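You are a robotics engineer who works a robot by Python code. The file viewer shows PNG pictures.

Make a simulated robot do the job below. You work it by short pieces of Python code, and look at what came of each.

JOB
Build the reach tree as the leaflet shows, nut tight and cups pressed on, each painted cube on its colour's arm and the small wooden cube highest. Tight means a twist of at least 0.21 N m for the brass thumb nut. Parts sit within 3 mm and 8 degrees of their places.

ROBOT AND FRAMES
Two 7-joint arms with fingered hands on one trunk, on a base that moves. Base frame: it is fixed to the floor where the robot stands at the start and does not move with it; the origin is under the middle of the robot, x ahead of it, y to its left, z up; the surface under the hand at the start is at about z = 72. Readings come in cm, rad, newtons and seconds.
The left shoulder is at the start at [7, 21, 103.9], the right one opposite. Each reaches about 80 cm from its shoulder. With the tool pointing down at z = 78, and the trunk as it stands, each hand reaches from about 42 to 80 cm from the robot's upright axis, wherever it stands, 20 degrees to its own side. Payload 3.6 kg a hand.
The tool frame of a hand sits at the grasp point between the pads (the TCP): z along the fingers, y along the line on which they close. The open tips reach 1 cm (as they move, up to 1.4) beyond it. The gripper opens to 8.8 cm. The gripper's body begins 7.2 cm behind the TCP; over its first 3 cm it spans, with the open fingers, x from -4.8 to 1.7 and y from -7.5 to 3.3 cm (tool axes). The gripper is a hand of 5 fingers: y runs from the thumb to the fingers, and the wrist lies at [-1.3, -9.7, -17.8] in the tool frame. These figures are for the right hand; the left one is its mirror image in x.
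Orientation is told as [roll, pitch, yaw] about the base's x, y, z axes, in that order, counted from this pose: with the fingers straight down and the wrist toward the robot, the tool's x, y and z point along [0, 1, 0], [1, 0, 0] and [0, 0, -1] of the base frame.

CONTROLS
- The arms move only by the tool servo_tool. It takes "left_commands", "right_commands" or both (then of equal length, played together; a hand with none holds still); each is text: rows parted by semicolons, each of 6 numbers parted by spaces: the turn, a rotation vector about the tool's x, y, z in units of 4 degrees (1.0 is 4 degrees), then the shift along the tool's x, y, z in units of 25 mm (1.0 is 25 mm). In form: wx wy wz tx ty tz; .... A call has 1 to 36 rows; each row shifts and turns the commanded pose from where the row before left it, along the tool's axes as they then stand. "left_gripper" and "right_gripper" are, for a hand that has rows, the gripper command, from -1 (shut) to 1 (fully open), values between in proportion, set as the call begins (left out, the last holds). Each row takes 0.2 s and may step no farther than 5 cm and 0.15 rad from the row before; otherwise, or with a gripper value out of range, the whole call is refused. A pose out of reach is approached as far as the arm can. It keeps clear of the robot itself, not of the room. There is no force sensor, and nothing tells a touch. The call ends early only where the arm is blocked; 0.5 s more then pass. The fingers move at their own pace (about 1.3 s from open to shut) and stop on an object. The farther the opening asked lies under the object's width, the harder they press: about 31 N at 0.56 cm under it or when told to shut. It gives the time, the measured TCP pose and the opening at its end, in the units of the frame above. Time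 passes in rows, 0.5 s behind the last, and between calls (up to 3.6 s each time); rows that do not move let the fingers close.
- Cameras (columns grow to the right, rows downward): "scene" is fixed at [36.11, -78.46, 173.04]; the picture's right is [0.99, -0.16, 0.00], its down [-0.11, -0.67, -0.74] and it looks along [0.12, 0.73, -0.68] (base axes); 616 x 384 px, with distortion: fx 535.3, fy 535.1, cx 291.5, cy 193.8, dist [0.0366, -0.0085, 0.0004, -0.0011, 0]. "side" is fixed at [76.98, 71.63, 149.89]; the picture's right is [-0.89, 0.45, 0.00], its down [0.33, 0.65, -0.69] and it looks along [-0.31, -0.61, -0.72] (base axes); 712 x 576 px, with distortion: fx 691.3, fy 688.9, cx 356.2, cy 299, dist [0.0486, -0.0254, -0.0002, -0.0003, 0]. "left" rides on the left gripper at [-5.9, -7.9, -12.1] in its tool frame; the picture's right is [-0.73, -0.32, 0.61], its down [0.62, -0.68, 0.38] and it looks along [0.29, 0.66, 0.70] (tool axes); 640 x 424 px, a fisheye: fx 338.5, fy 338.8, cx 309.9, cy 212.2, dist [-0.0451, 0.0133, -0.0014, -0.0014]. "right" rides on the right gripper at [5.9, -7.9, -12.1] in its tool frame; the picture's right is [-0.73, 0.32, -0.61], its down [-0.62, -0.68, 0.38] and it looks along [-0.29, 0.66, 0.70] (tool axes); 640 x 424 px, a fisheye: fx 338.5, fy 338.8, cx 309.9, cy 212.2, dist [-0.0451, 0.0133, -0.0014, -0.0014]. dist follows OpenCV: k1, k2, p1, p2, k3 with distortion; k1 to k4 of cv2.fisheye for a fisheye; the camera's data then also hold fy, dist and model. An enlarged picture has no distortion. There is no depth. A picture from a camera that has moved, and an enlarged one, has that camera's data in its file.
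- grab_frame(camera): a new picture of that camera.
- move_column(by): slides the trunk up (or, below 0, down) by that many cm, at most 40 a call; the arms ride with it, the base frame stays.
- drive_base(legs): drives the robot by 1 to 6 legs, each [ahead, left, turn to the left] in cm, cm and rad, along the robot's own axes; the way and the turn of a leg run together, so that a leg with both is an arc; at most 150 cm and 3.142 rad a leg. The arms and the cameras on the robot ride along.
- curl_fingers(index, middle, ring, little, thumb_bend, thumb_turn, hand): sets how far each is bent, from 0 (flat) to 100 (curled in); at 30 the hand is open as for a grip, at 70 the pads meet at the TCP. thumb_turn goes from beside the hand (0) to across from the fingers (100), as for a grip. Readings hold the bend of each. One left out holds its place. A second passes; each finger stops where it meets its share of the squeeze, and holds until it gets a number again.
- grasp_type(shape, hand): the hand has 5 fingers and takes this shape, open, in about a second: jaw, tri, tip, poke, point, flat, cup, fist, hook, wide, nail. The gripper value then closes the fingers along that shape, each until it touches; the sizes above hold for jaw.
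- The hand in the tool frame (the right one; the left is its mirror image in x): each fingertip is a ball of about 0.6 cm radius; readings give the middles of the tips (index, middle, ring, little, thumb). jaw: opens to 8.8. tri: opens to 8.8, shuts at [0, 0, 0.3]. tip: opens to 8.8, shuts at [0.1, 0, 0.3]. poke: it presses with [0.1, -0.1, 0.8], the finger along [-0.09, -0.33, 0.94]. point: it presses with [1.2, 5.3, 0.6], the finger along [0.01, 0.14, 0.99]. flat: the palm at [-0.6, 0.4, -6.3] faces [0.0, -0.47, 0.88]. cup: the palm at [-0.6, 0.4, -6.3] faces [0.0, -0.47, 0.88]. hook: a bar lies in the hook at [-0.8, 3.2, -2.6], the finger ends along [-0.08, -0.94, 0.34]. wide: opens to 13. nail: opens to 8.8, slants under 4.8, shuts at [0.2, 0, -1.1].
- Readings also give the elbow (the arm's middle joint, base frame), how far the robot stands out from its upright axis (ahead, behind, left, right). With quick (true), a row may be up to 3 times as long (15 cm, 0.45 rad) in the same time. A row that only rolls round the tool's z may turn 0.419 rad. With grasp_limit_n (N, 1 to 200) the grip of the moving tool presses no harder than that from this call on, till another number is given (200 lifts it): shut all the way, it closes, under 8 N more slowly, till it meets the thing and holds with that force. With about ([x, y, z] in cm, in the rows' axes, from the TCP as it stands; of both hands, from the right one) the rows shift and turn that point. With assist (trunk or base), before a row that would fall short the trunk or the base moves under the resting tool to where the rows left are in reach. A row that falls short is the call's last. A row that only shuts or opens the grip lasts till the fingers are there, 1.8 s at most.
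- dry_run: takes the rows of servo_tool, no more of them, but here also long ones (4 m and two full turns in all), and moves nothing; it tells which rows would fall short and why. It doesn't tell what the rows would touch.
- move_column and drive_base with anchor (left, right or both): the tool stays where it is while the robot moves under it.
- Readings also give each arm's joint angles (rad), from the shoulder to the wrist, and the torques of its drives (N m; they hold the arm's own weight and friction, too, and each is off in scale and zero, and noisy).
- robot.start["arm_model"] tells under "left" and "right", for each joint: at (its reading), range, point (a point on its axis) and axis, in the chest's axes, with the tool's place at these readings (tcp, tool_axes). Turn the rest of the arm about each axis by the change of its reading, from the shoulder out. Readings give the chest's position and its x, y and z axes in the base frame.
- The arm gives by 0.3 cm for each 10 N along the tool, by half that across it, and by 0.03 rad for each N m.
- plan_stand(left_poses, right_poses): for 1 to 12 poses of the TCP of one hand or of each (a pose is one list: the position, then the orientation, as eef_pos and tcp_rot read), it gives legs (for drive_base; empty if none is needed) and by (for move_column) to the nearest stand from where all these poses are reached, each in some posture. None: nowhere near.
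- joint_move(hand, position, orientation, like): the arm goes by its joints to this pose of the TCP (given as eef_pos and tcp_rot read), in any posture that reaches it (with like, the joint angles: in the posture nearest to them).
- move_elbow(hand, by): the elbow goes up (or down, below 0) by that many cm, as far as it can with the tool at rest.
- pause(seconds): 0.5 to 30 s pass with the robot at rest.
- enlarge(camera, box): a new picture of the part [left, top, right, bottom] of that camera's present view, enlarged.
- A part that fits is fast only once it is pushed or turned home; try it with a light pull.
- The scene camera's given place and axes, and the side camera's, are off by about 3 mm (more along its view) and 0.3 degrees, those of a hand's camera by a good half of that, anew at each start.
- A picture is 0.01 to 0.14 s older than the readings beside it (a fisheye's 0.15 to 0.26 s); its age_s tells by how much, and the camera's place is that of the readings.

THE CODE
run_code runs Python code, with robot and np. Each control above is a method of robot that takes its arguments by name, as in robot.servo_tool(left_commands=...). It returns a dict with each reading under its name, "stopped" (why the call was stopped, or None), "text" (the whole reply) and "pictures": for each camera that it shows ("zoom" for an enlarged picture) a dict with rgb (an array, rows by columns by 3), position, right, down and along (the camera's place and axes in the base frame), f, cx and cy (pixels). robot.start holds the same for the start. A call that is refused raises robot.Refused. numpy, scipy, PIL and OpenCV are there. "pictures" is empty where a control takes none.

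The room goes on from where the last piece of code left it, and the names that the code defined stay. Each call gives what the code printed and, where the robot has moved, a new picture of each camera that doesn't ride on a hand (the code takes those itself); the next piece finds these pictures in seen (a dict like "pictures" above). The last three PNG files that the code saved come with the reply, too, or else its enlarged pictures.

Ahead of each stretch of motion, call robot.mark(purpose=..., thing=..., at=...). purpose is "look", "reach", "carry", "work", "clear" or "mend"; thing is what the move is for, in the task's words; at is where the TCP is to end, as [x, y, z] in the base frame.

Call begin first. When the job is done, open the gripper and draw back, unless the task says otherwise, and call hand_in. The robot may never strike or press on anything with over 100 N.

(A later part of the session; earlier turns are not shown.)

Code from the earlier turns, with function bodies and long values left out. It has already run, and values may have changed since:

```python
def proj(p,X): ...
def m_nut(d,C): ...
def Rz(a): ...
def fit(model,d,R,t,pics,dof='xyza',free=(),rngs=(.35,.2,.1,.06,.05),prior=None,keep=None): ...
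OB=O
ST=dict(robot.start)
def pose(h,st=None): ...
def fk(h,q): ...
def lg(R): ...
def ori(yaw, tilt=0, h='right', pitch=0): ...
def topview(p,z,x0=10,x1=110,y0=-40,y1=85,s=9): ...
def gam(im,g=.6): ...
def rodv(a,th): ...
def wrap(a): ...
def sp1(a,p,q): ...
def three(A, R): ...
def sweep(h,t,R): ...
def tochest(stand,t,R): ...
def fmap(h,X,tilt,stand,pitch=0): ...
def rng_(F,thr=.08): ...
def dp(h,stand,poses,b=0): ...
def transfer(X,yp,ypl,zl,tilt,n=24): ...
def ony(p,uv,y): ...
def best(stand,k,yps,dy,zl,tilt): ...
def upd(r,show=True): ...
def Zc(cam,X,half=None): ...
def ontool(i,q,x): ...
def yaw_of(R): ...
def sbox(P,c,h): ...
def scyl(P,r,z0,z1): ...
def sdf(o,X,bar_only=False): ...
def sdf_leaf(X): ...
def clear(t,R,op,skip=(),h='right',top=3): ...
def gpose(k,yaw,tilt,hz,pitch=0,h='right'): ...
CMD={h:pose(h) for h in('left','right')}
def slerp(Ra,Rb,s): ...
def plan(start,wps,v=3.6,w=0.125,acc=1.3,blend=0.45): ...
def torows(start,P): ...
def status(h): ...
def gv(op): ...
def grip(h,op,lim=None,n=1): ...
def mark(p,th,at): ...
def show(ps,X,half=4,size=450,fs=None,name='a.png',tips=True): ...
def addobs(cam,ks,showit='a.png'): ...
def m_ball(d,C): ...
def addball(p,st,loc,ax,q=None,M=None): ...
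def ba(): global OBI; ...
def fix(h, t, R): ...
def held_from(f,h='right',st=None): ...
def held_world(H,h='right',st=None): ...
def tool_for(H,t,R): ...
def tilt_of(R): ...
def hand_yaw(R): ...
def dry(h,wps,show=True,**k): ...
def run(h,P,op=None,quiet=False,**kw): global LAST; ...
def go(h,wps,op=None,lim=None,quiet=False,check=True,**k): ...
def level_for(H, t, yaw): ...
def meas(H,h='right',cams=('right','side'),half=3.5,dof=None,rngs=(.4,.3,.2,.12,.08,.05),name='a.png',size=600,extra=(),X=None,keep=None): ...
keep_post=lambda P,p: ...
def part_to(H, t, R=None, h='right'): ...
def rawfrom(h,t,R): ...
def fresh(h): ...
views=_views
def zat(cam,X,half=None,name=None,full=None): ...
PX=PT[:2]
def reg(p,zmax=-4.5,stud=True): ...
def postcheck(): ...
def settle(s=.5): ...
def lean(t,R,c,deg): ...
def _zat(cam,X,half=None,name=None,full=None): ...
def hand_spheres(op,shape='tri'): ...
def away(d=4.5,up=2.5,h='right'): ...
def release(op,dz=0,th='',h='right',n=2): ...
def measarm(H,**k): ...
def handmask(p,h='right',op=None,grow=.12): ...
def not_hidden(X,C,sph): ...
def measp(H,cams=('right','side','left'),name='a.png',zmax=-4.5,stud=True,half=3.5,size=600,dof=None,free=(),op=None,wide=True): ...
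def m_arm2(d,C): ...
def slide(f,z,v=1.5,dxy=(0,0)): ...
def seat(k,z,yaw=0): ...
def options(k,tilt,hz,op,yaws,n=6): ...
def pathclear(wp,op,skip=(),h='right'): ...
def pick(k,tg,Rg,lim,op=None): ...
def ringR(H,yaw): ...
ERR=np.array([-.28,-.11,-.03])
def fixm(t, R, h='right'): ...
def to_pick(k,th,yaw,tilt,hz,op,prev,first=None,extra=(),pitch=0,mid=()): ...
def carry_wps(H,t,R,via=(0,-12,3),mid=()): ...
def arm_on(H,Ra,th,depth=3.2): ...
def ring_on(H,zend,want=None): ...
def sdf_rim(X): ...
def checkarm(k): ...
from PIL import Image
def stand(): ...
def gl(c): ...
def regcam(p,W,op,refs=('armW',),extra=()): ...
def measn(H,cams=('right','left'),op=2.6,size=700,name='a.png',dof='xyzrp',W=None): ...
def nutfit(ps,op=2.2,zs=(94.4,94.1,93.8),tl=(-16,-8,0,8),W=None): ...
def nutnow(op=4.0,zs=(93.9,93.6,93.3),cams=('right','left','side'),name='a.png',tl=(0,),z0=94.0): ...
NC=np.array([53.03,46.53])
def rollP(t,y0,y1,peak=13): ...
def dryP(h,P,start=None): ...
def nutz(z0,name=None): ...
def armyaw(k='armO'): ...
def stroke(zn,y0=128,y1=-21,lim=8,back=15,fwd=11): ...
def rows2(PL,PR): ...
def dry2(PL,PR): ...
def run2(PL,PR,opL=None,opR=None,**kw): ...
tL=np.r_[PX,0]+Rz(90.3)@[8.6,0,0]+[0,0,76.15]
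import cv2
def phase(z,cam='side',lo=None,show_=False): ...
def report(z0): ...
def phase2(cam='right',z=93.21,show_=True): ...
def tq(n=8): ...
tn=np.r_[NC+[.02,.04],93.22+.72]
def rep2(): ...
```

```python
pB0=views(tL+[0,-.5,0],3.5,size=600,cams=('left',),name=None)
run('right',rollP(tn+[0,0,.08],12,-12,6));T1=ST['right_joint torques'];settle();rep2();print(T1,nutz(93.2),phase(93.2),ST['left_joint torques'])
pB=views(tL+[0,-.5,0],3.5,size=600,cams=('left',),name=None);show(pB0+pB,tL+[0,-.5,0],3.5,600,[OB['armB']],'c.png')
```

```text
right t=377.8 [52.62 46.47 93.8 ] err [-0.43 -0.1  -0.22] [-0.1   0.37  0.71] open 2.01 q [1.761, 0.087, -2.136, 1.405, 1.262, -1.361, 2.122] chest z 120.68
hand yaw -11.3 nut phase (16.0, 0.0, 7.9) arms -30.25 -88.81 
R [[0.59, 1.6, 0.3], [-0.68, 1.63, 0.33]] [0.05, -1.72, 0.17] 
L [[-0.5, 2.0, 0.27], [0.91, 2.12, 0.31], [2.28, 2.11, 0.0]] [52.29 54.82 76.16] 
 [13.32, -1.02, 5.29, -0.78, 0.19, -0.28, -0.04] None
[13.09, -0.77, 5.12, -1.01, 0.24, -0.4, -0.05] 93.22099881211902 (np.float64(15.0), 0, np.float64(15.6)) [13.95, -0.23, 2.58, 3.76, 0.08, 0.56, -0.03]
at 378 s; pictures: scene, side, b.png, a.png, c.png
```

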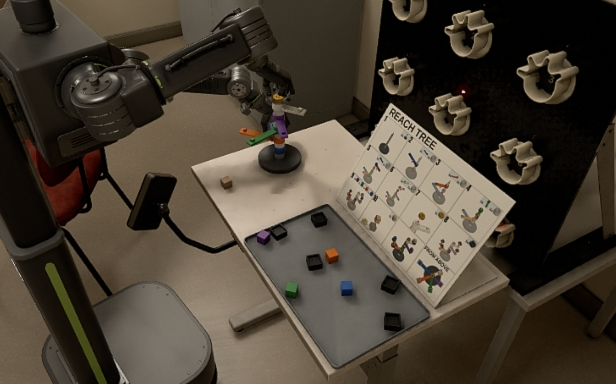

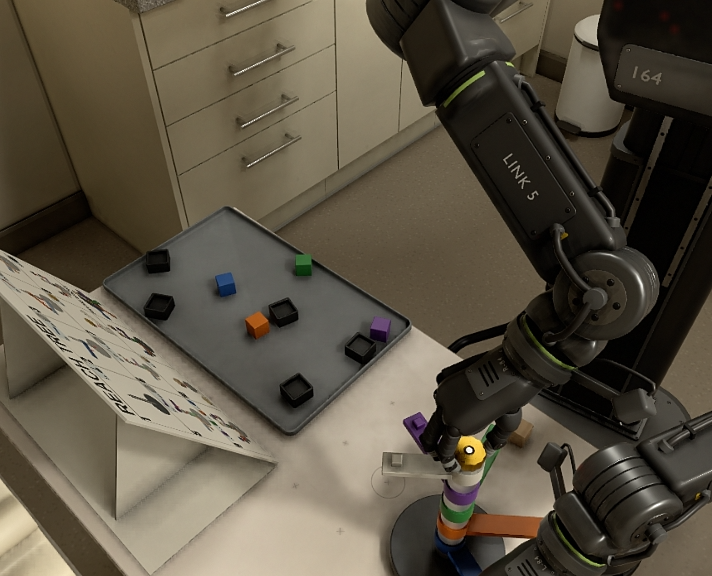

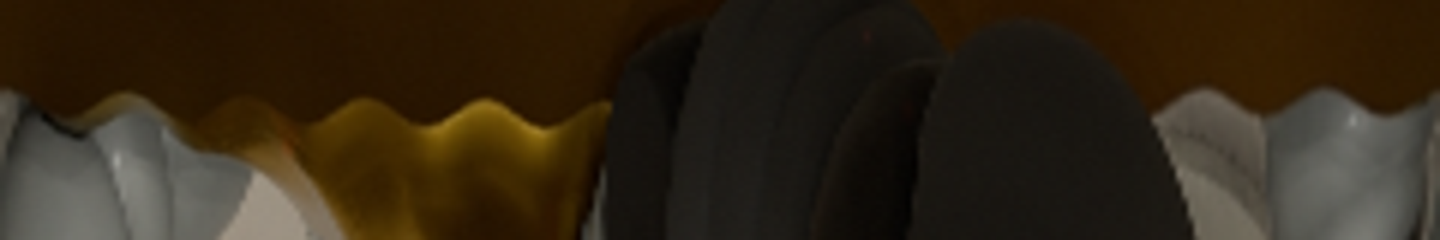

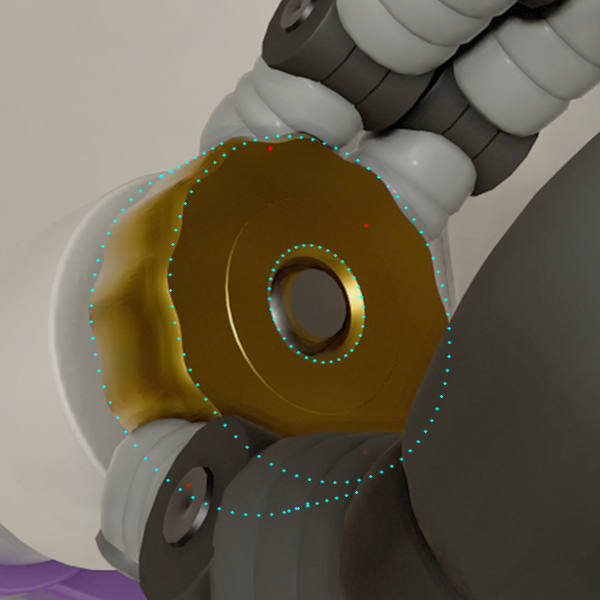

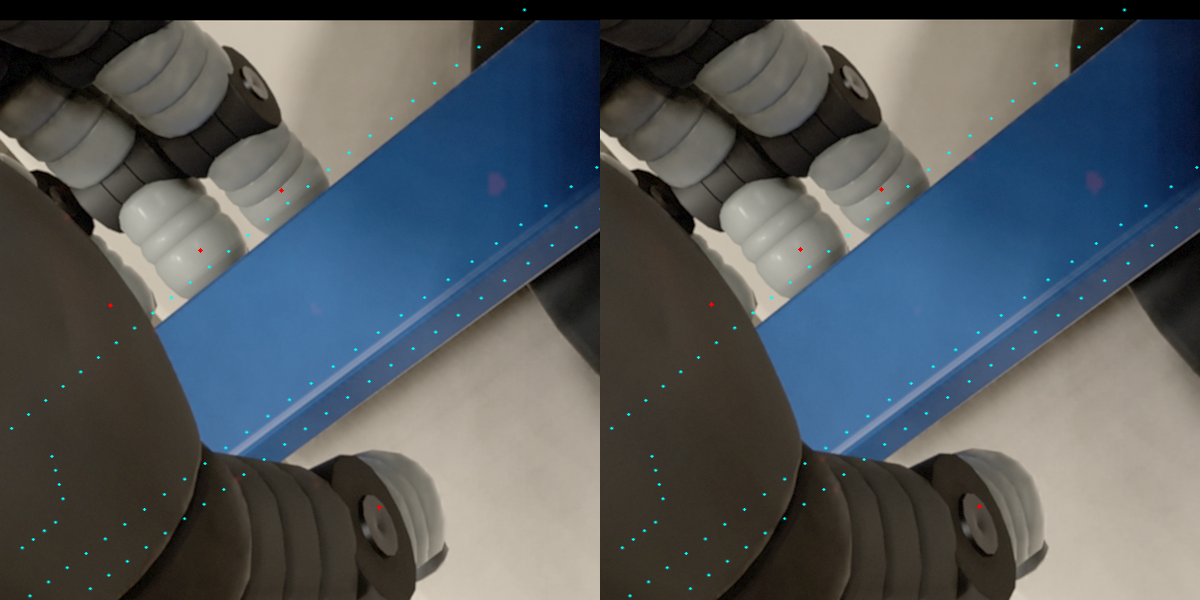

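```python
tn=np.r_[NC+[.02,.04],94.22]
mark('reach','brass thumb nut: fresh grip',tn+ERR)
run('right',[CMD['right']]+[(tn,ori(-9,0))]+rollP(tn,-9,24,12),4.0,quiet=True)
print('open:',phase2(show_=False))
mark('work','brass thumb nut',tn+ERR)
run('right',[CMD['right']]+rollP(tn,24,10,5),0,grasp_limit_n=28);T1=ST['right_joint torques'];rep2();print(T1,nutz(93.2),phase(93.2),ST['left_joint torques'])
pB=views(tL+[0,-.5,0],3.5,size=600,cams=('left',),name=None);show(pB0+pB,tL+[0,-.5,0],3.5,600,[OB['armB']],'c.png')
```

```text
open: (17.0, 0.0, 11.3)
right t=383.7 [52.58 46.61 94.08] err [-0.47  0.04 -0.14] [-0.37  0.46  0.54] open 2.16 q [1.758, 0.213, -2.107, 1.55, 1.087, -1.19, 1.871] chest z 120.84
hand yaw 10.5 nut phase (1.0, 0.0, 9.2) arms -29.29 -87.95 
R [[0.71, 1.88, 0.28], [-0.97, 1.88, 0.32]] [0.13, -1.71, 0.21] 
L [[-0.5, 2.0, 0.27], [0.91, 2.12, 0.31], [2.28, 2.11, 0.0]] [52.4  55.01 76.26] 
 [12.39, 1.48, 3.62, -2.34, -0.28, -0.77, 0.0] None
[12.39, 1.48, 3.62, -2.34, -0.28, -0.77, 0.0] 93.17549569667763 (np.float64(0.5), 0, np.float64(10.8)) [14.51, -1.11, 2.61, 3.47, 0.1, 0.61, -0.03]
at 384 s; pictures: scene, side, b.png, a.png, c.png
```

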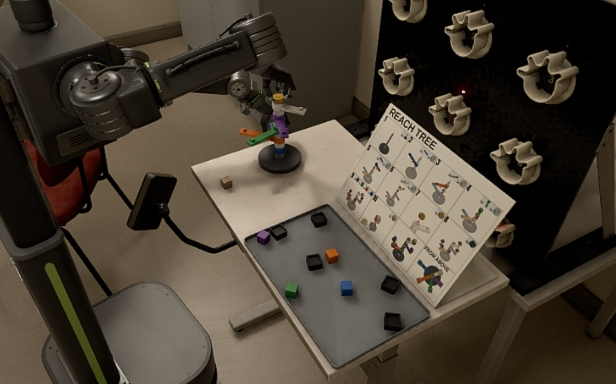

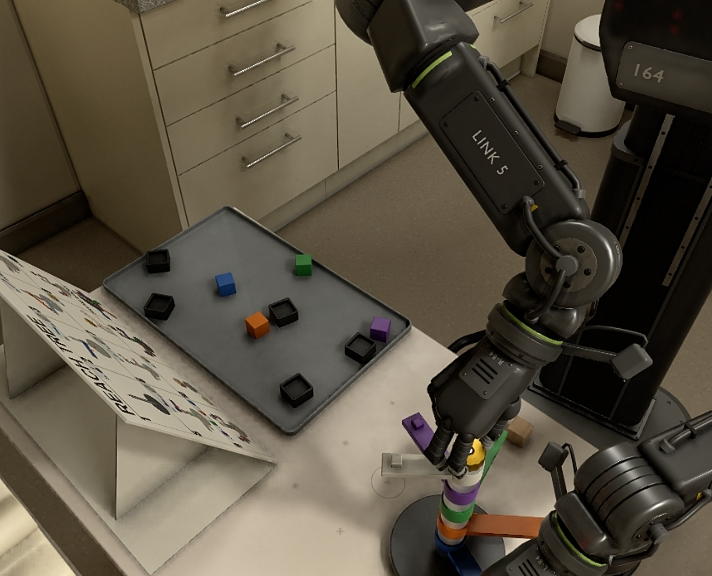

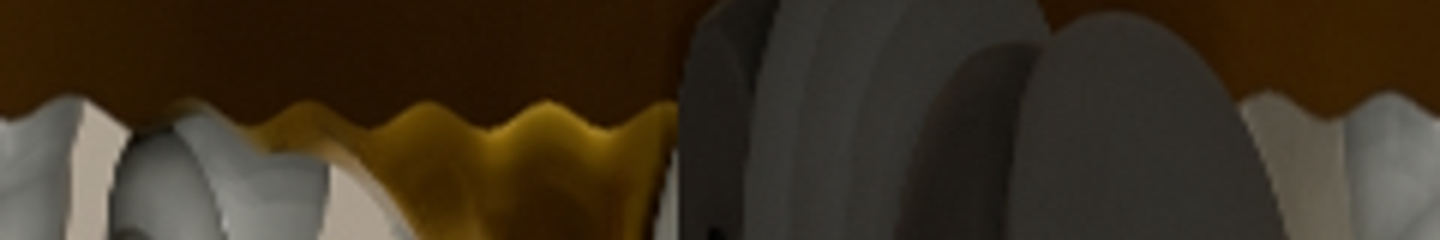

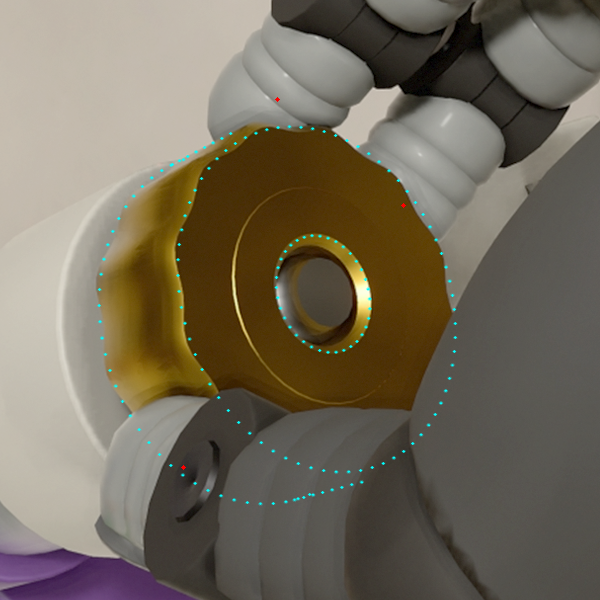

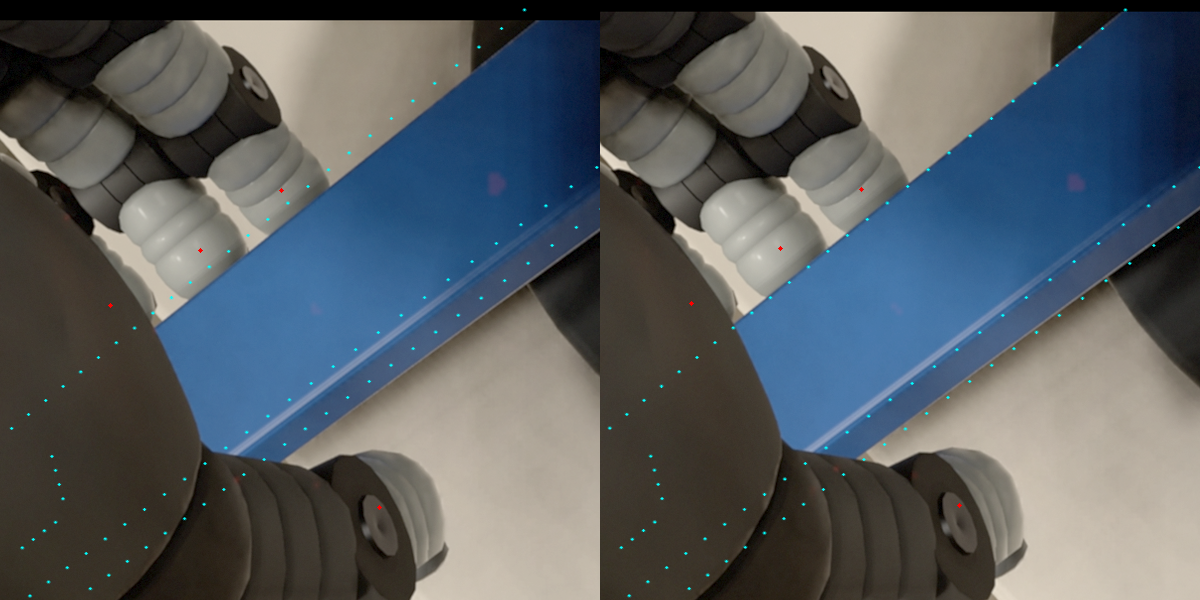

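```python
def step(y0,y1):
    run('right',rollP(tn,y0,y1,6),quiet=True);T1=ST['right_joint torques']
    print('hand',round(hand_yaw(pose('right')[1]),1),'phase',phase2(),'arms',armyaw('armW'),armyaw('armP'),'T',T1,'op',ST['right_opening'],ST['right_fingertips'][:2],ST['right_fingertips'][4],'L',ST['left_fingertips'][0],ST['left_joint torques'][4:])
step(10,-5);step(-5,-20);print(nutz(93.2),phase(93.2))
```

```text
hand -4.6 phase (19.5, 0.0, 9.2) arms -29.37 -87.84 T [12.88, 0.32, 4.65, -1.66, -0.06, -0.58, -0.05] op 2.13 [[0.81, 1.69, 0.29], [-0.54, 1.93, 0.31]] [-0.01, -1.81, 0.28] L [-0.5, 2.0, 0.27] [0.04, 0.54, 0.03]
hand -19.5 phase (8.0, 0.0, 8.7) arms -29.49 -87.77 T [12.74, 0.61, 4.12, -1.92, 0.09, -0.86, -0.01] op 2.11 [[0.81, 1.69, 0.29], [-0.54, 1.93, 0.31]] [-0.01, -1.81, 0.28] L [-0.5, 2.0, 0.27] [0.11, 0.63, -0.03]
93.18832027756903 (np.float64(7.5), 0, np.float64(17.0))
at 387 s; pictures: scene, side, b.png, a.png
```

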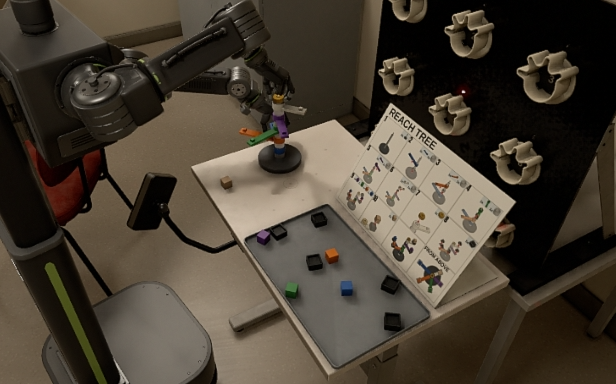

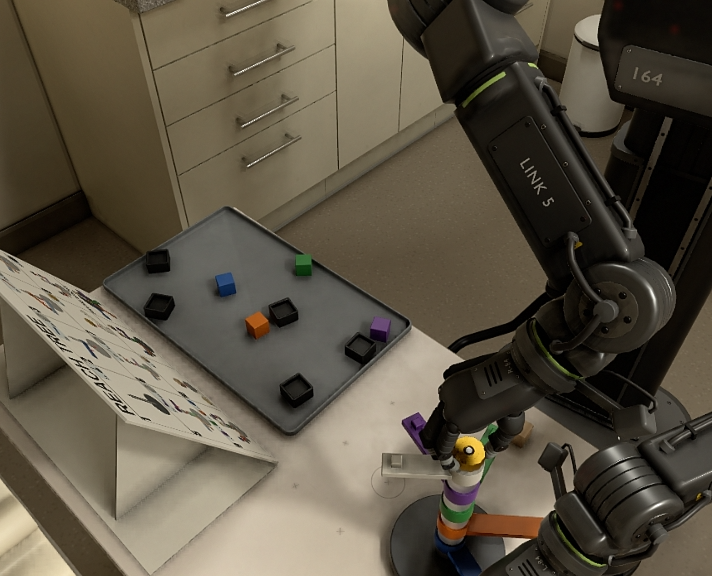

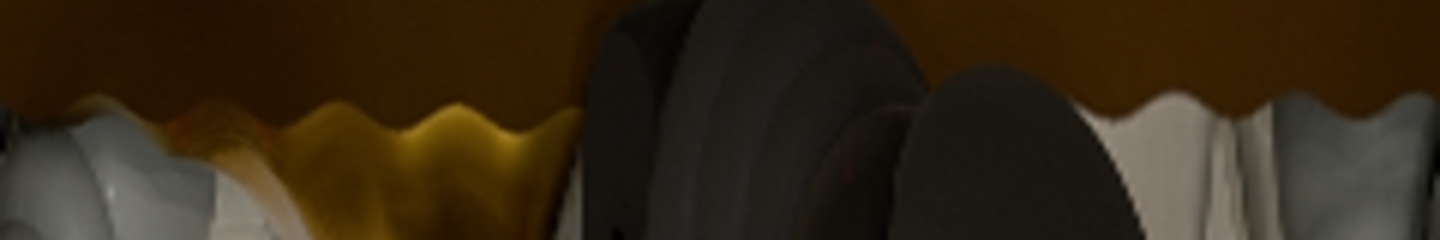

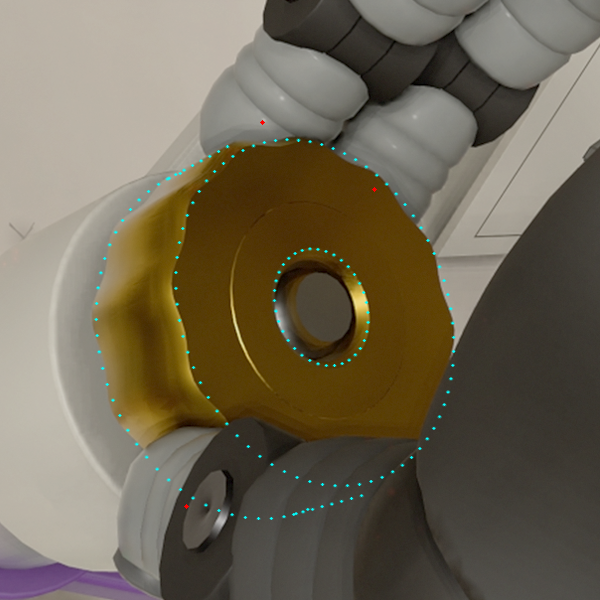

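```python
tn=np.r_[NC+[.02,.02],94.18]
mark('reach','brass thumb nut: fresh grip',tn+ERR)
run('right',[CMD['right']]+[(tn,ori(-17,0))]+rollP(tn,-17,75,15),4.0,quiet=True)
ph=phase2(show_=False)[0];print('open:',ph,ST['right_joint torques'])
mark('work','brass thumb nut',tn+ERR)
def step(y0,y1,close=None):
    global ph
    if close: run('right',[CMD['right']]+rollP(tn,y0,y1,7),0,quiet=True,grasp_limit_n=close)
    else: run('right',rollP(tn,y0,y1,7),quiet=True)
    T1=ST['right_joint torques'];p_=phase2()[0];d=(ph-p_+5)%30-5;ph=p_
    print('hand',round(hand_yaw(pose('right')[1]),1),'nut turned',d,'arms',armyaw('armW'),armyaw('armP'),'T',T1,'op',ST['right_opening'],ST['right_fingertips'][:2],ST['right_fingertips'][4],'L',ST['left_fingertips'][0],ST['left_joint torques'][4:]);return d
d=step(75,55,28)
if d>8: d=step(55,35)
if d>8: d=step(35,15)
```

```text
open: 6.5 [12.82, 0.18, 5.74, -1.41, -0.01, 0.37, 0.0]
hand 55.2 nut turned 13.0 arms -29.99 -88.62 T [12.02, -1.72, 5.19, 0.23, 0.11, 0.41, 0.06] op 1.94 [[0.95, 1.75, 0.27], [-0.59, 1.68, 0.38]] [0.05, -1.8, 0.18] L [-0.5, 2.0, 0.27] [-0.01, 0.48, 0.02]
hand 35.5 nut turned 13.0 arms -30.53 -88.15 T [11.01, -1.79, 5.63, -0.49, -0.08, 0.63, 0.12] op 1.87 [[1.05, 1.62, 0.21], [-0.49, 1.71, 0.33]] [0.05, -1.8, 0.18] L [-0.5, 2.0, 0.27] [0.11, 0.61, -0.03]
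hand 15.2 nut turned 6.5 arms -30.19 -89.03 T [12.06, -2.66, 6.35, -0.66, -0.26, 1.0, 0.18] op 2.01 [[0.4, 1.94, 0.31], [-0.64, 1.48, 0.38]] [0.69, -1.82, 0.19] L [-0.5, 2.0, 0.27] [0.05, 0.59, 0.02]
at 396 s; pictures: scene, side, b.png, a.png
```

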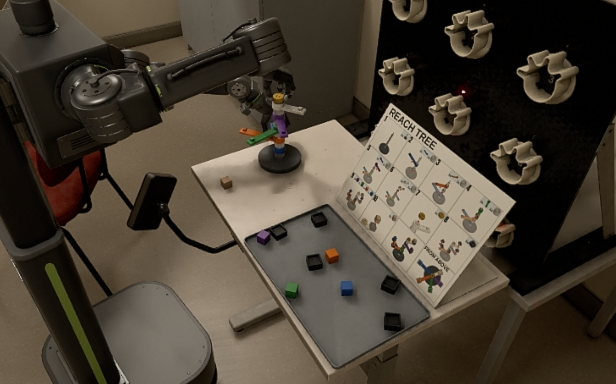

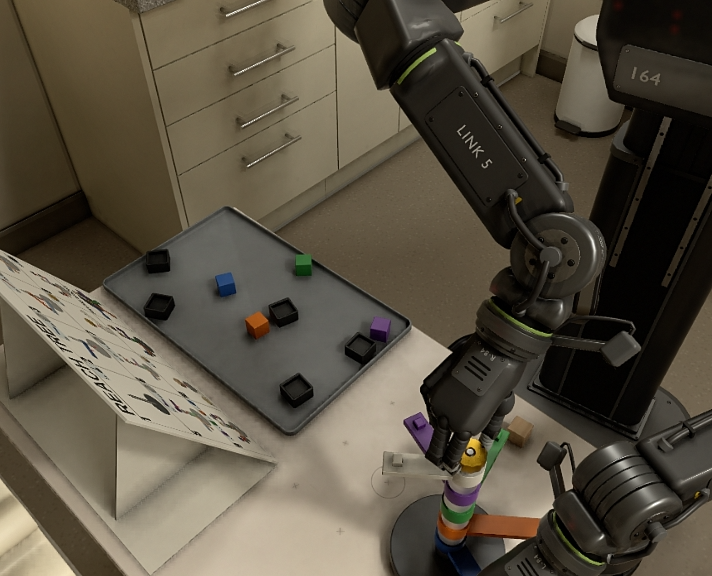

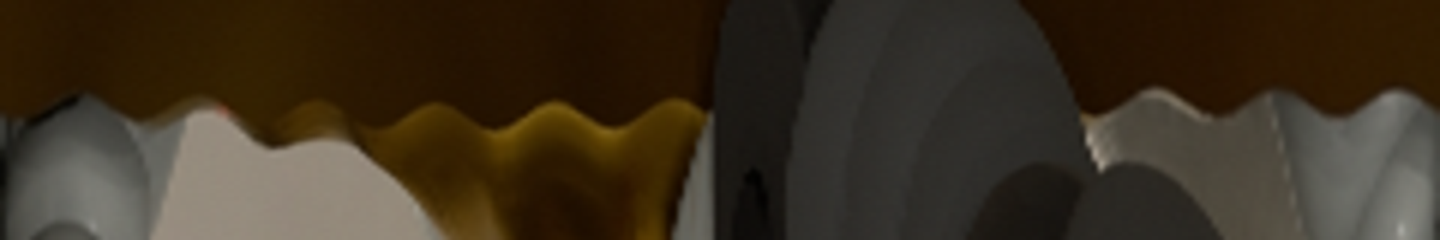

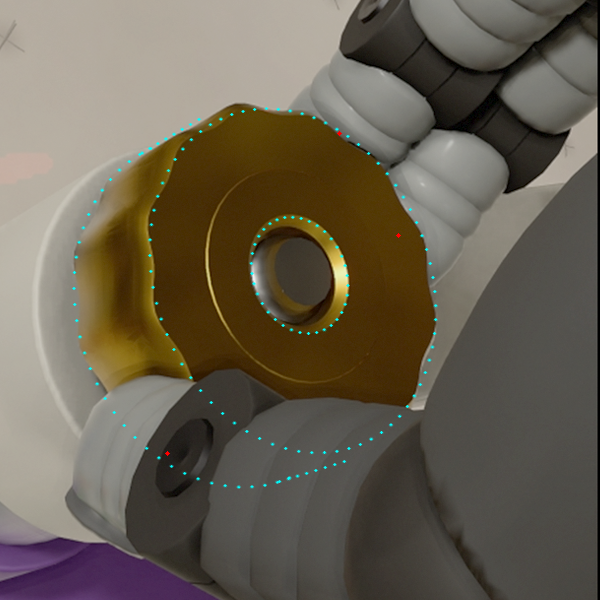

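```python
def tqs(n=4):
    T=[];L=[]
    for _ in range(n):
        settle();T.append(ST['right_joint torques']);L.append(ST['left_joint torques'])
    return np.array(T),np.array(L)
Tc,Lc=tqs();print(Tc,Lc.mean(0).round(2),ST['right_fingertips'])
ps=views(np.r_[PX,93.8],3,size=600,cams=('side','scene'),f=[dict(OB['nut'],t=np.r_[PX,93.18]),OB['armW']],name='a.png')
ps2=views(np.r_[PX,73],9,size=600,cams=('side','scene'),f=[OB['post']],name='b.png')
g=fit(m_nut,OB['nut']['d'],np.eye(3),np.r_[PX,93.18],ps,'xyz',rngs=(.3,.2,.1,.06));print('nut',(g['t']-np.r_[PX,0]).round(2))
```

```text
[[12.37 -2.25  5.97 -0.83 -0.48  0.96  0.2 ]
 [12.12 -1.11  5.51 -0.88 -0.33  0.43 -0.01]
 [12.13 -0.91  5.32 -0.75 -0.21  0.32  0.01]
 [12.5  -0.49  4.3  -0.54 -0.05 -0.14 -0.06]] [13.97 -0.31  2.66  3.86  0.05  0.53  0.  ] [[0.61, 1.72, 0.25], [-0.94, 1.71, 0.32], [-2.13, -0.39, -5.48], [-3.06, -0.48, -5.88], [-0.57, -1.89, 0.07]]
nut [ 0.   -0.02 93.16]
at 398 s; pictures: scene, side, a.png, b.png
```

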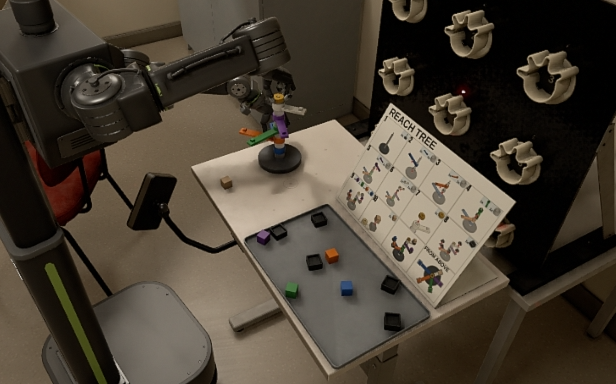

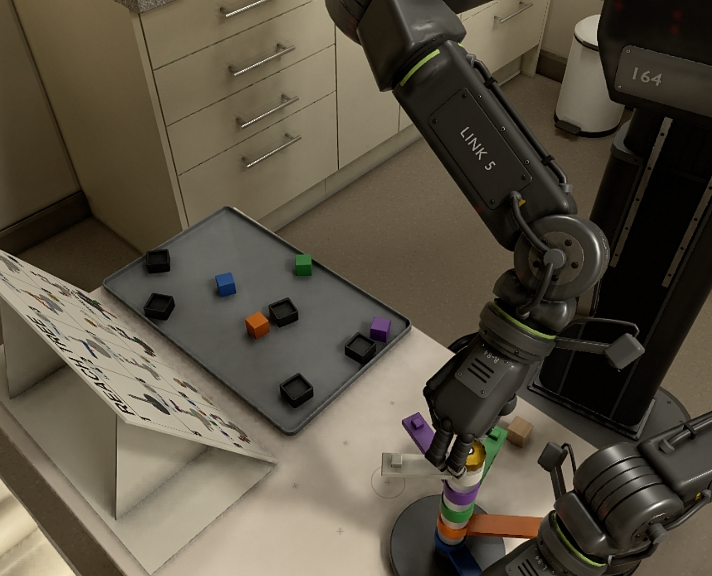

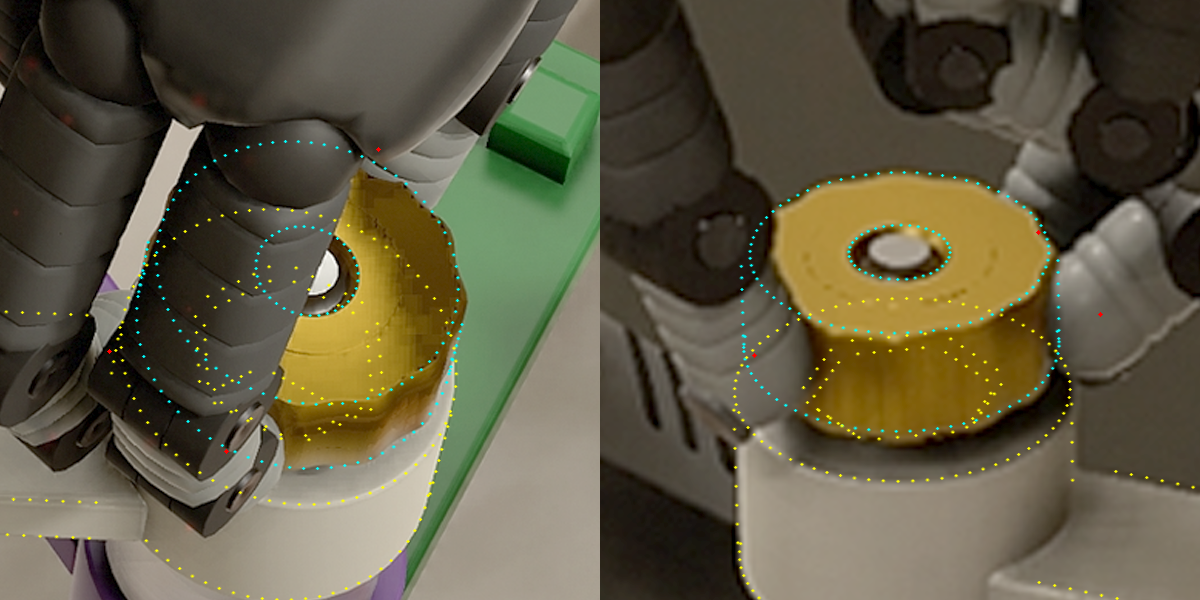

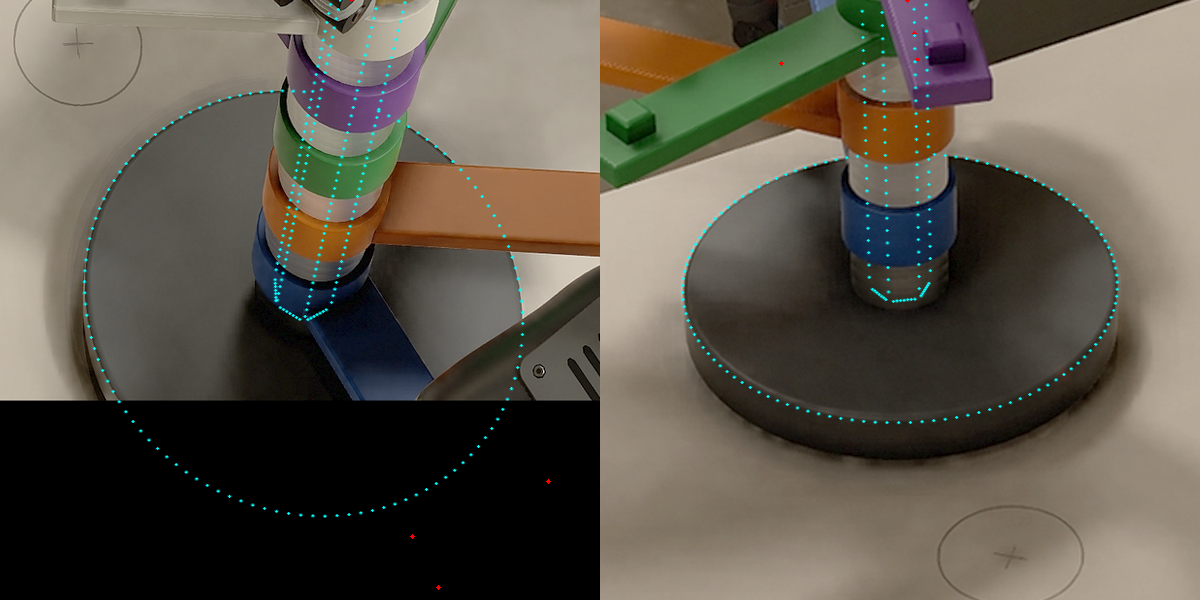

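```python
def Jac(h,q,X=None):
    t_,R_,Ps,As=fk(h,np.array(q));C=np.array(ST['chest axes']).T
    if X is not None: t_=t_+R_@np.array(X)
    return np.c_[np.cross(As,(t_-Ps)/100)@C.T,As@C.T]
SIG=np.array([.25,.25,.2,.2,.08,.08,.03])
def wrench(h,q,dT,X=(0,0,.25),pri=(20,20,20,.15,.15,2)):
    J=Jac(h,q,X);A=np.r_[J/SIG[:,None],np.diag(1/np.array(pri))];b=np.r_[dT/SIG,np.zeros(6)]
    C=np.linalg.inv(A.T@A);w=C@A.T@b;return w.round(2),np.sqrt(np.diag(C)).round(2),(J@w-dT).round(2)
q=ST['right_joint angles']
for a in ([12.06,-2.66,6.35,-0.66,-0.26,1.0,0.18],Tc[0],Tc[1],Tc[2]):
    print(wrench('right',q,np.array(a)-Tc[3]))
print(Jac('right',q).round(3))
```

```text
(array([-0.23,  7.13, -1.67, -0.11,  0.05, -0.1 ]), array([0.51, 0.74, 0.55, 0.12, 0.1 , 0.07]), array([ 0.38, -0.07, -0.36,  0.18, -0.01,  0.05,  0.01]))
(array([ 0.73,  6.94, -1.98, -0.01, -0.02, -0.07]), array([0.51, 0.74, 0.55, 0.12, 0.1 , 0.07]), array([ 0.21, -0.1 , -0.18, -0.  ,  0.02,  0.03,  0.  ]))
(array([ 0.92,  3.69, -1.  , -0.03,  0.07,  0.06]), array([0.51, 0.74, 0.55, 0.12, 0.1 , 0.07]), array([ 0.49, -0.26, -0.47,  0.1 ,  0.01,  0.05,  0.01]))
(array([ 0.53,  2.77, -0.71, -0.  ,  0.08,  0.02]), array([0.51, 0.74, 0.55, 0.12, 0.1 , 0.07]), array([ 0.42, -0.27, -0.41,  0.07,  0.01,  0.03,  0.01]))
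[[ 0.229  0.13   0.51   0.496 -0.869 -0.001]
 [ 0.374 -0.307  0.032  0.161  0.092 -0.983]
 [-0.14   0.314  0.294  0.95   0.256  0.18 ]
 [-0.385 -0.023 -0.11  -0.273  0.4    0.875]
 [-0.139 -0.07  -0.085 -0.166  0.876 -0.452]
 [-0.099  0.175 -0.012  0.689  0.431  0.583]
 [ 0.002  0.031  0.008  0.577  0.16  -0.801]]
at 398 s; pictures: none, as the robot has not moved
```

```python
print('phase before the wait',ph,'now',phase2(),phase(93.17),ST['right_bend'],ST['right_fingertips'],ST['right_opening'],ST['right_joint torques'])
print(LAST['text'])
ps=views(np.r_[PX,95.5],6,size=700,cams=('right','side','scene'),name='c.png')
```

```text
phase before the wait 4.0 now (22.0, -0.02, 10.8) (np.float64(21.0), 0.04, np.float64(8.7)) [60.0, 60.0, 100.0, 100.0, 60.0, 100.0] [[0.61, 1.72, 0.25], [-0.94, 1.71, 0.32], [-2.13, -0.39, -5.48], [-3.06, -0.48, -5.88], [-0.57, -1.89, 0.07]] 2.05 [12.5, -0.49, 4.3, -0.54, -0.05, -0.14, -0.06]
clock: 395.8
left_eef_pos: [52.39, 54.87, 76.24]
left_tcp_rot: [0.0, 0.003, 0.006]
left_opening: 3.04
left_shape: jaw
left_bend: [57.0, 57.0, 56.0, 56.0, 56.0, 100.0]
left_fingertips: [[-0.5, 2.0, 0.27], [0.91, 2.12, 0.31], [2.28, 2.11, 0.0], [3.65, 2.34, -0.95], [0.0, -2.16, 0.28]]
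left_joint angles: [0.78, 0.195, -0.948, 1.009, 0.632, -0.81, 0.138]
left_joint torques: [14.23, -0.69, 2.74, 3.5, 0.05, 0.59, 0.02]
left_elbow: [13.69, 56.97, 99.66]
right_eef_pos: [52.84, 46.23, 94.01]
right_tcp_rot: [-0.001, 0.004, 0.266]
right_opening: 2.01
right_shape: tri
right_bend: [58.0, 62.0, 100.0, 100.0, 58.0, 97.0]
right_fingertips: [[0.4, 1.94, 0.31], [-0.64, 1.48, 0.38], [-2.13, -0.39, -5.48], [-3.06, -0.48, -5.88], [0.69, -1.82, 0.19]]
right_joint angles: [1.761, 0.257, -2.094, 1.587, 1.054, -1.152, 1.803]
right_joint torques: [12.06, -2.66, 6.35, -0.66, -0.26, 1.0, 0.18]
right_elbow: [45.3, 16.18, 124.43]
right joints allow a turn about the tool's z of: [1.047, -0.873]
trunk travel left (down, up): [-74.0, 20.0]
robot x, y, heading: [0.11, 20.75, 0.515]
stands out: [68.0, 26.7, 32.5, 33.7]
chest position: [0.5, 20.65, 120.38]
chest axes: [[0.8686, 0.4956, -0.0031], [-0.4956, 0.8686, 0.0011], [0.0033, 0.0005, 1.0]]
at 398 s; pictures: b.png, a.png
```

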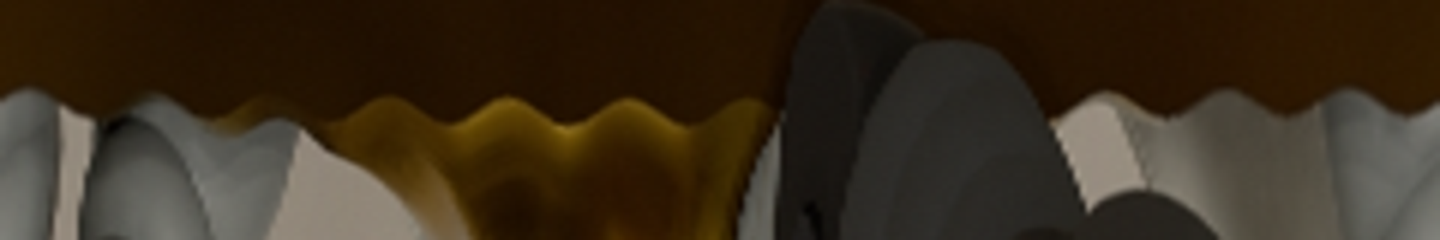

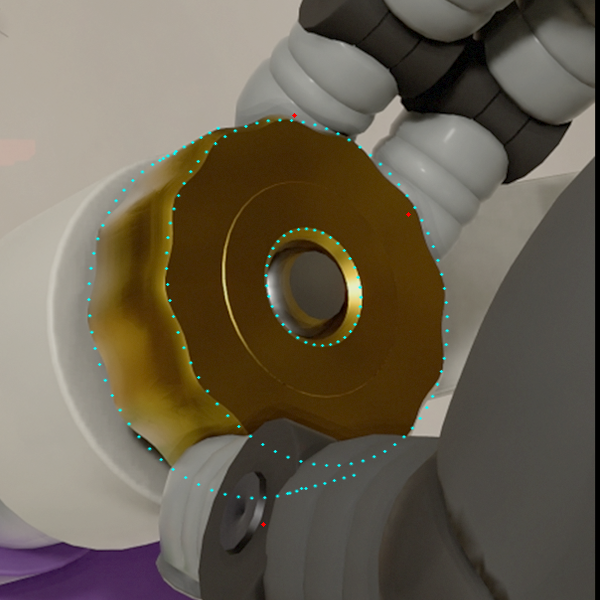

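```python
r=robot.enlarge(camera='scene',box=[268,90,290,112]);Image.fromarray(gam(r['pictures']['zoom']['rgb']) if 0 else (255*(r['pictures']['zoom']['rgb']/255.)**.6).astype(np.uint8)).resize((1232,770),Image.BICUBIC).save('a.png')
r=robot.enlarge(camera='scene',box=[378,208,418,252]);Image.fromarray(r['pictures']['zoom']['rgb']).resize((1232,770),Image.BICUBIC).save('b.png')
r=robot.enlarge(camera='scene',box=[378,208,400,230]);Image.fromarray(r['pictures']['zoom']['rgb']).resize((1232,770),Image.BICUBIC).save('c.png')
```

```text
at 398 s; pictures: a.png, b.png, c.png
```

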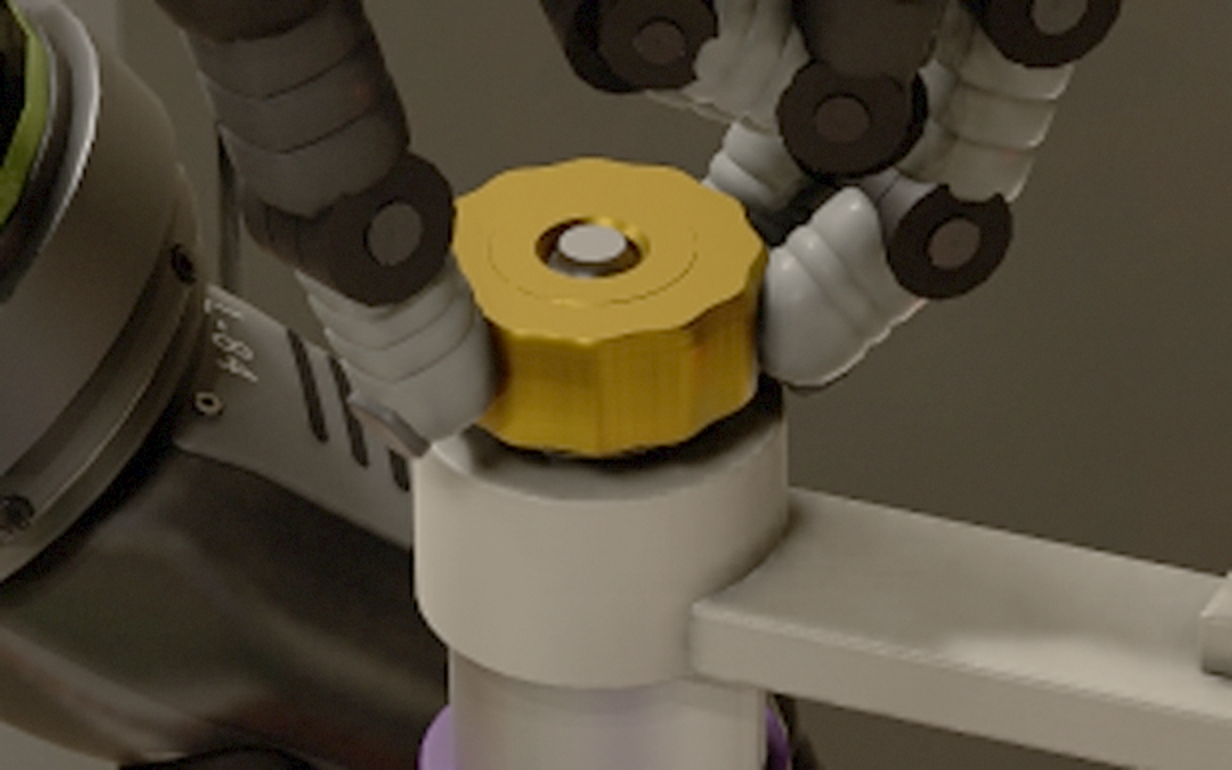

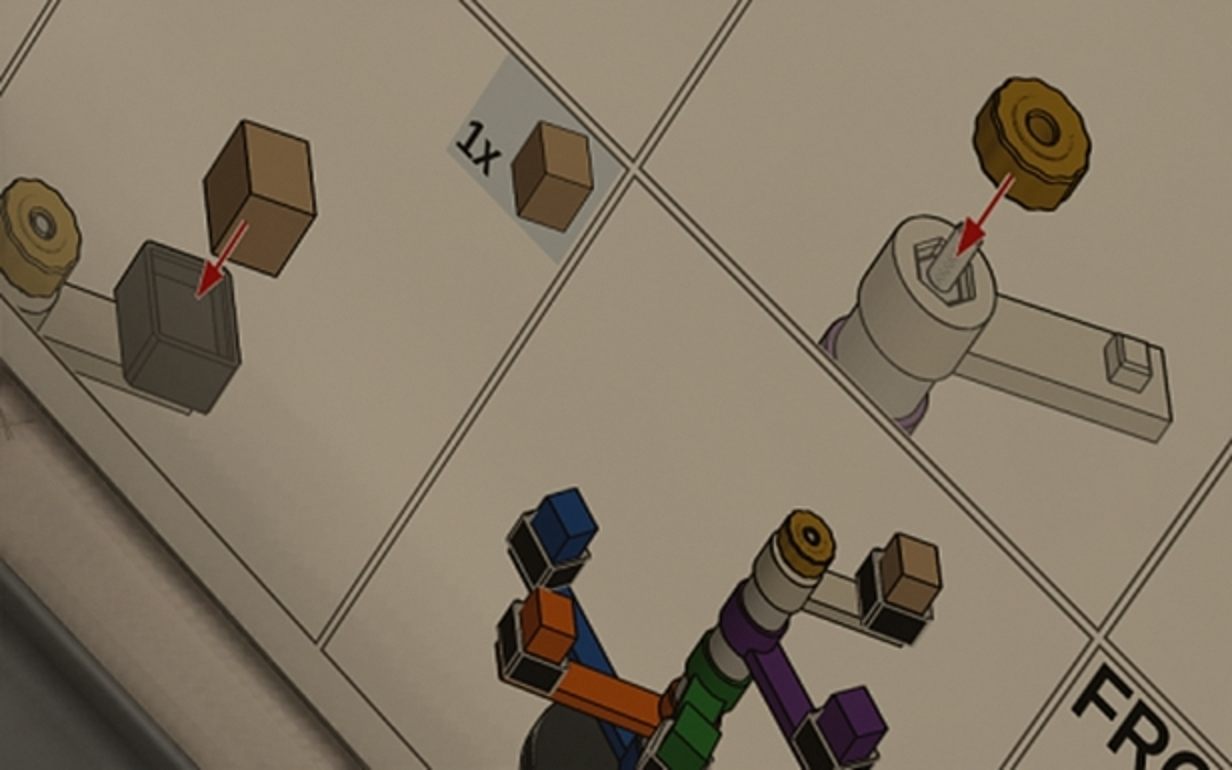

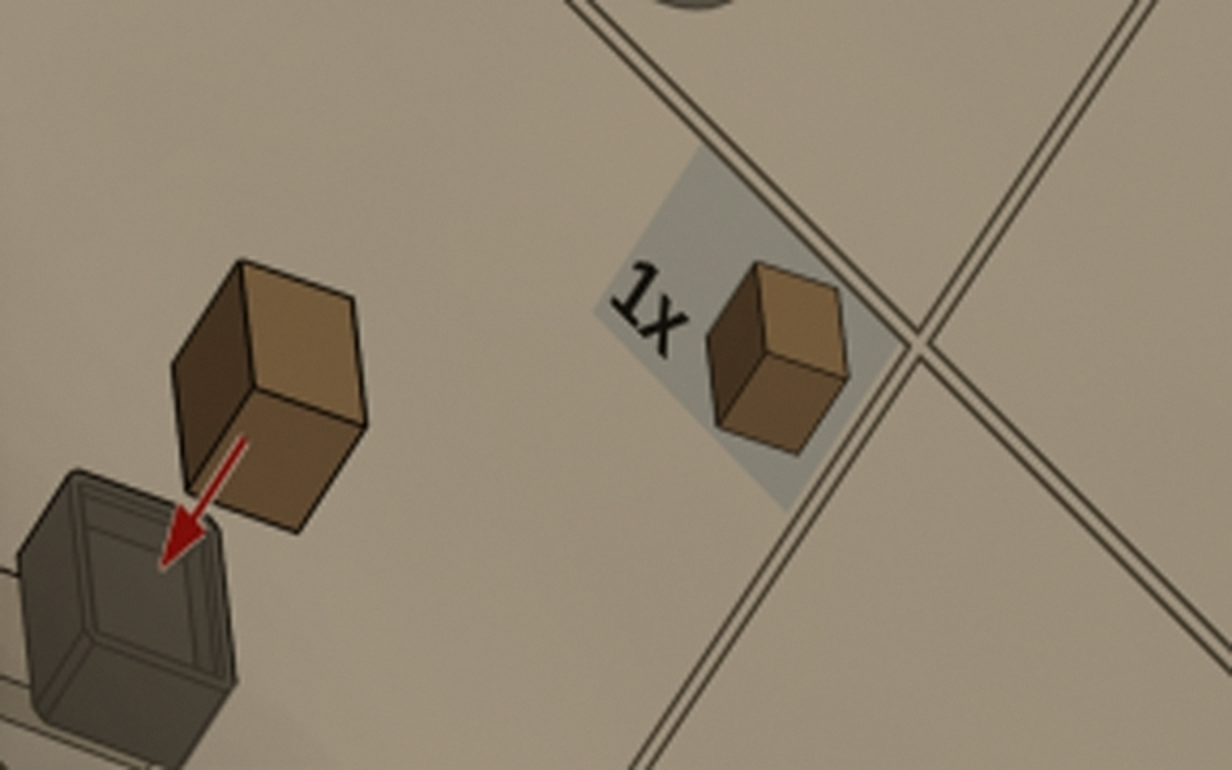

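```python
tn=np.r_[NC+[.02,.02],94.05]
mark('reach','brass thumb nut: fresh grip',tn+ERR)
run('right',[CMD['right']]+[(tn,ori(18,0))]+rollP(tn,18,115,15),4.0,quiet=True)
ph=phase2(show_=False)[0];print('open:',ph,ST['right_joint torques'])
mark('work','brass thumb nut',tn+ERR)
run('right',[CMD['right']]+rollP(tn,115,55,10),0,grasp_limit_n=11)
p_=phase2()[0];print('phase',ph,'->',p_,'(unchanged if it followed)',ST['right_joint torques'],ST['right_fingertips'],armyaw('armW'),armyaw('armP'));ph=p_
```

```text
open: 27.0 [14.36, 0.65, 5.38, 0.12, 0.28, 0.3, 0.04]
right t=405.4 [52.67 46.49 93.95] err [-0.38 -0.06 -0.1 ] [0.   0.21 0.29] open 1.99 q [1.799, 0.396, -2.164, 1.623, 1.117, -0.641, 1.121] chest z 120.37
phase 27.0 -> 26.5 (unchanged if it followed) [11.8, -1.03, 5.2, -0.84, -0.01, 0.52, 0.05] [[0.75, 1.52, 0.25], [-0.81, 1.54, 0.35], [-2.04, -0.28, -5.49], [-3.12, -0.37, -5.88], [0.03, -1.91, 0.16]] -32.92 -89.97
at 405 s; pictures: scene, side, b.png, a.png
```

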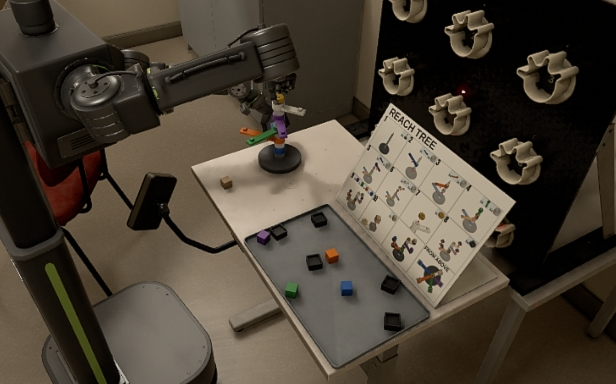

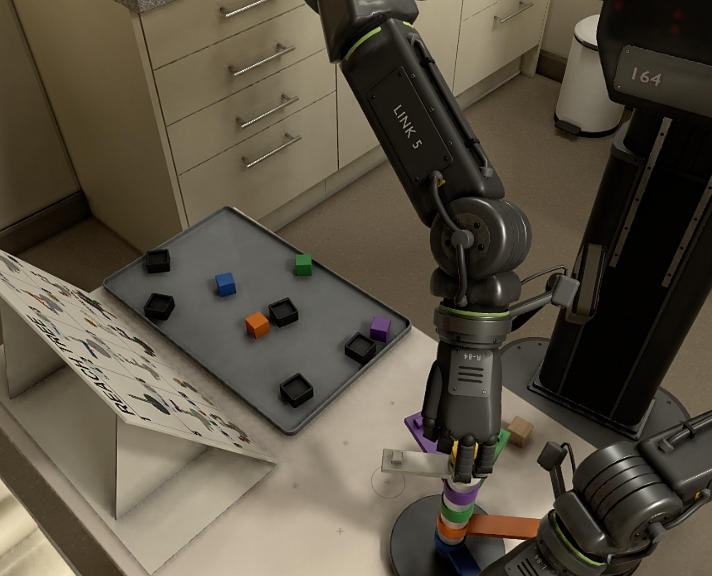

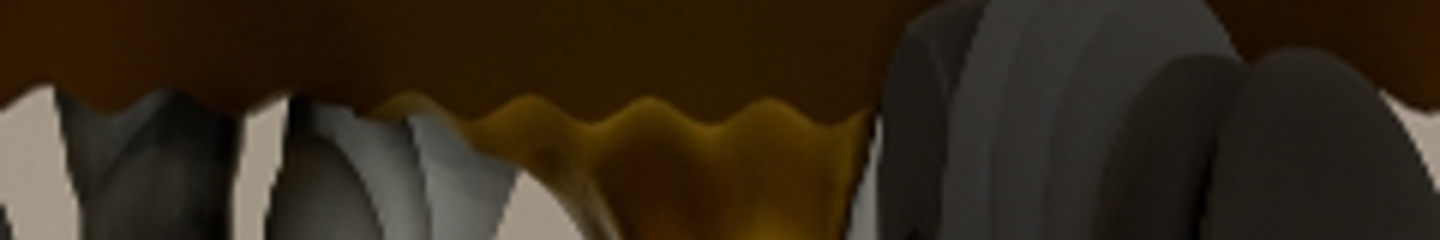

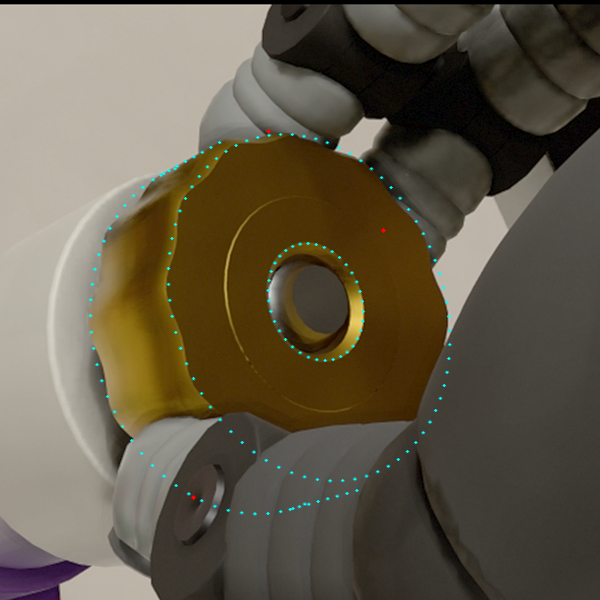

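```python
d=step(55,35)
if d>10: d=step(35,15)
if d>10: d=step(15,-5)
print(nutz(93.14))
```

```text
hand 35.7 nut turned 6.5 arms -33.25 -88.14 T [11.71, 1.2, 4.06, -0.59, 0.1, -0.49, 0.09] op 1.81 [[0.79, 1.49, 0.29], [-0.74, 1.62, 0.39]] [-0.29, -1.69, 0.21] L [-0.5, 2.07, 0.27] [0.05, 0.54, -0.01]
93.16985402633132
at 407 s; pictures: scene, side, b.png, a.png
```

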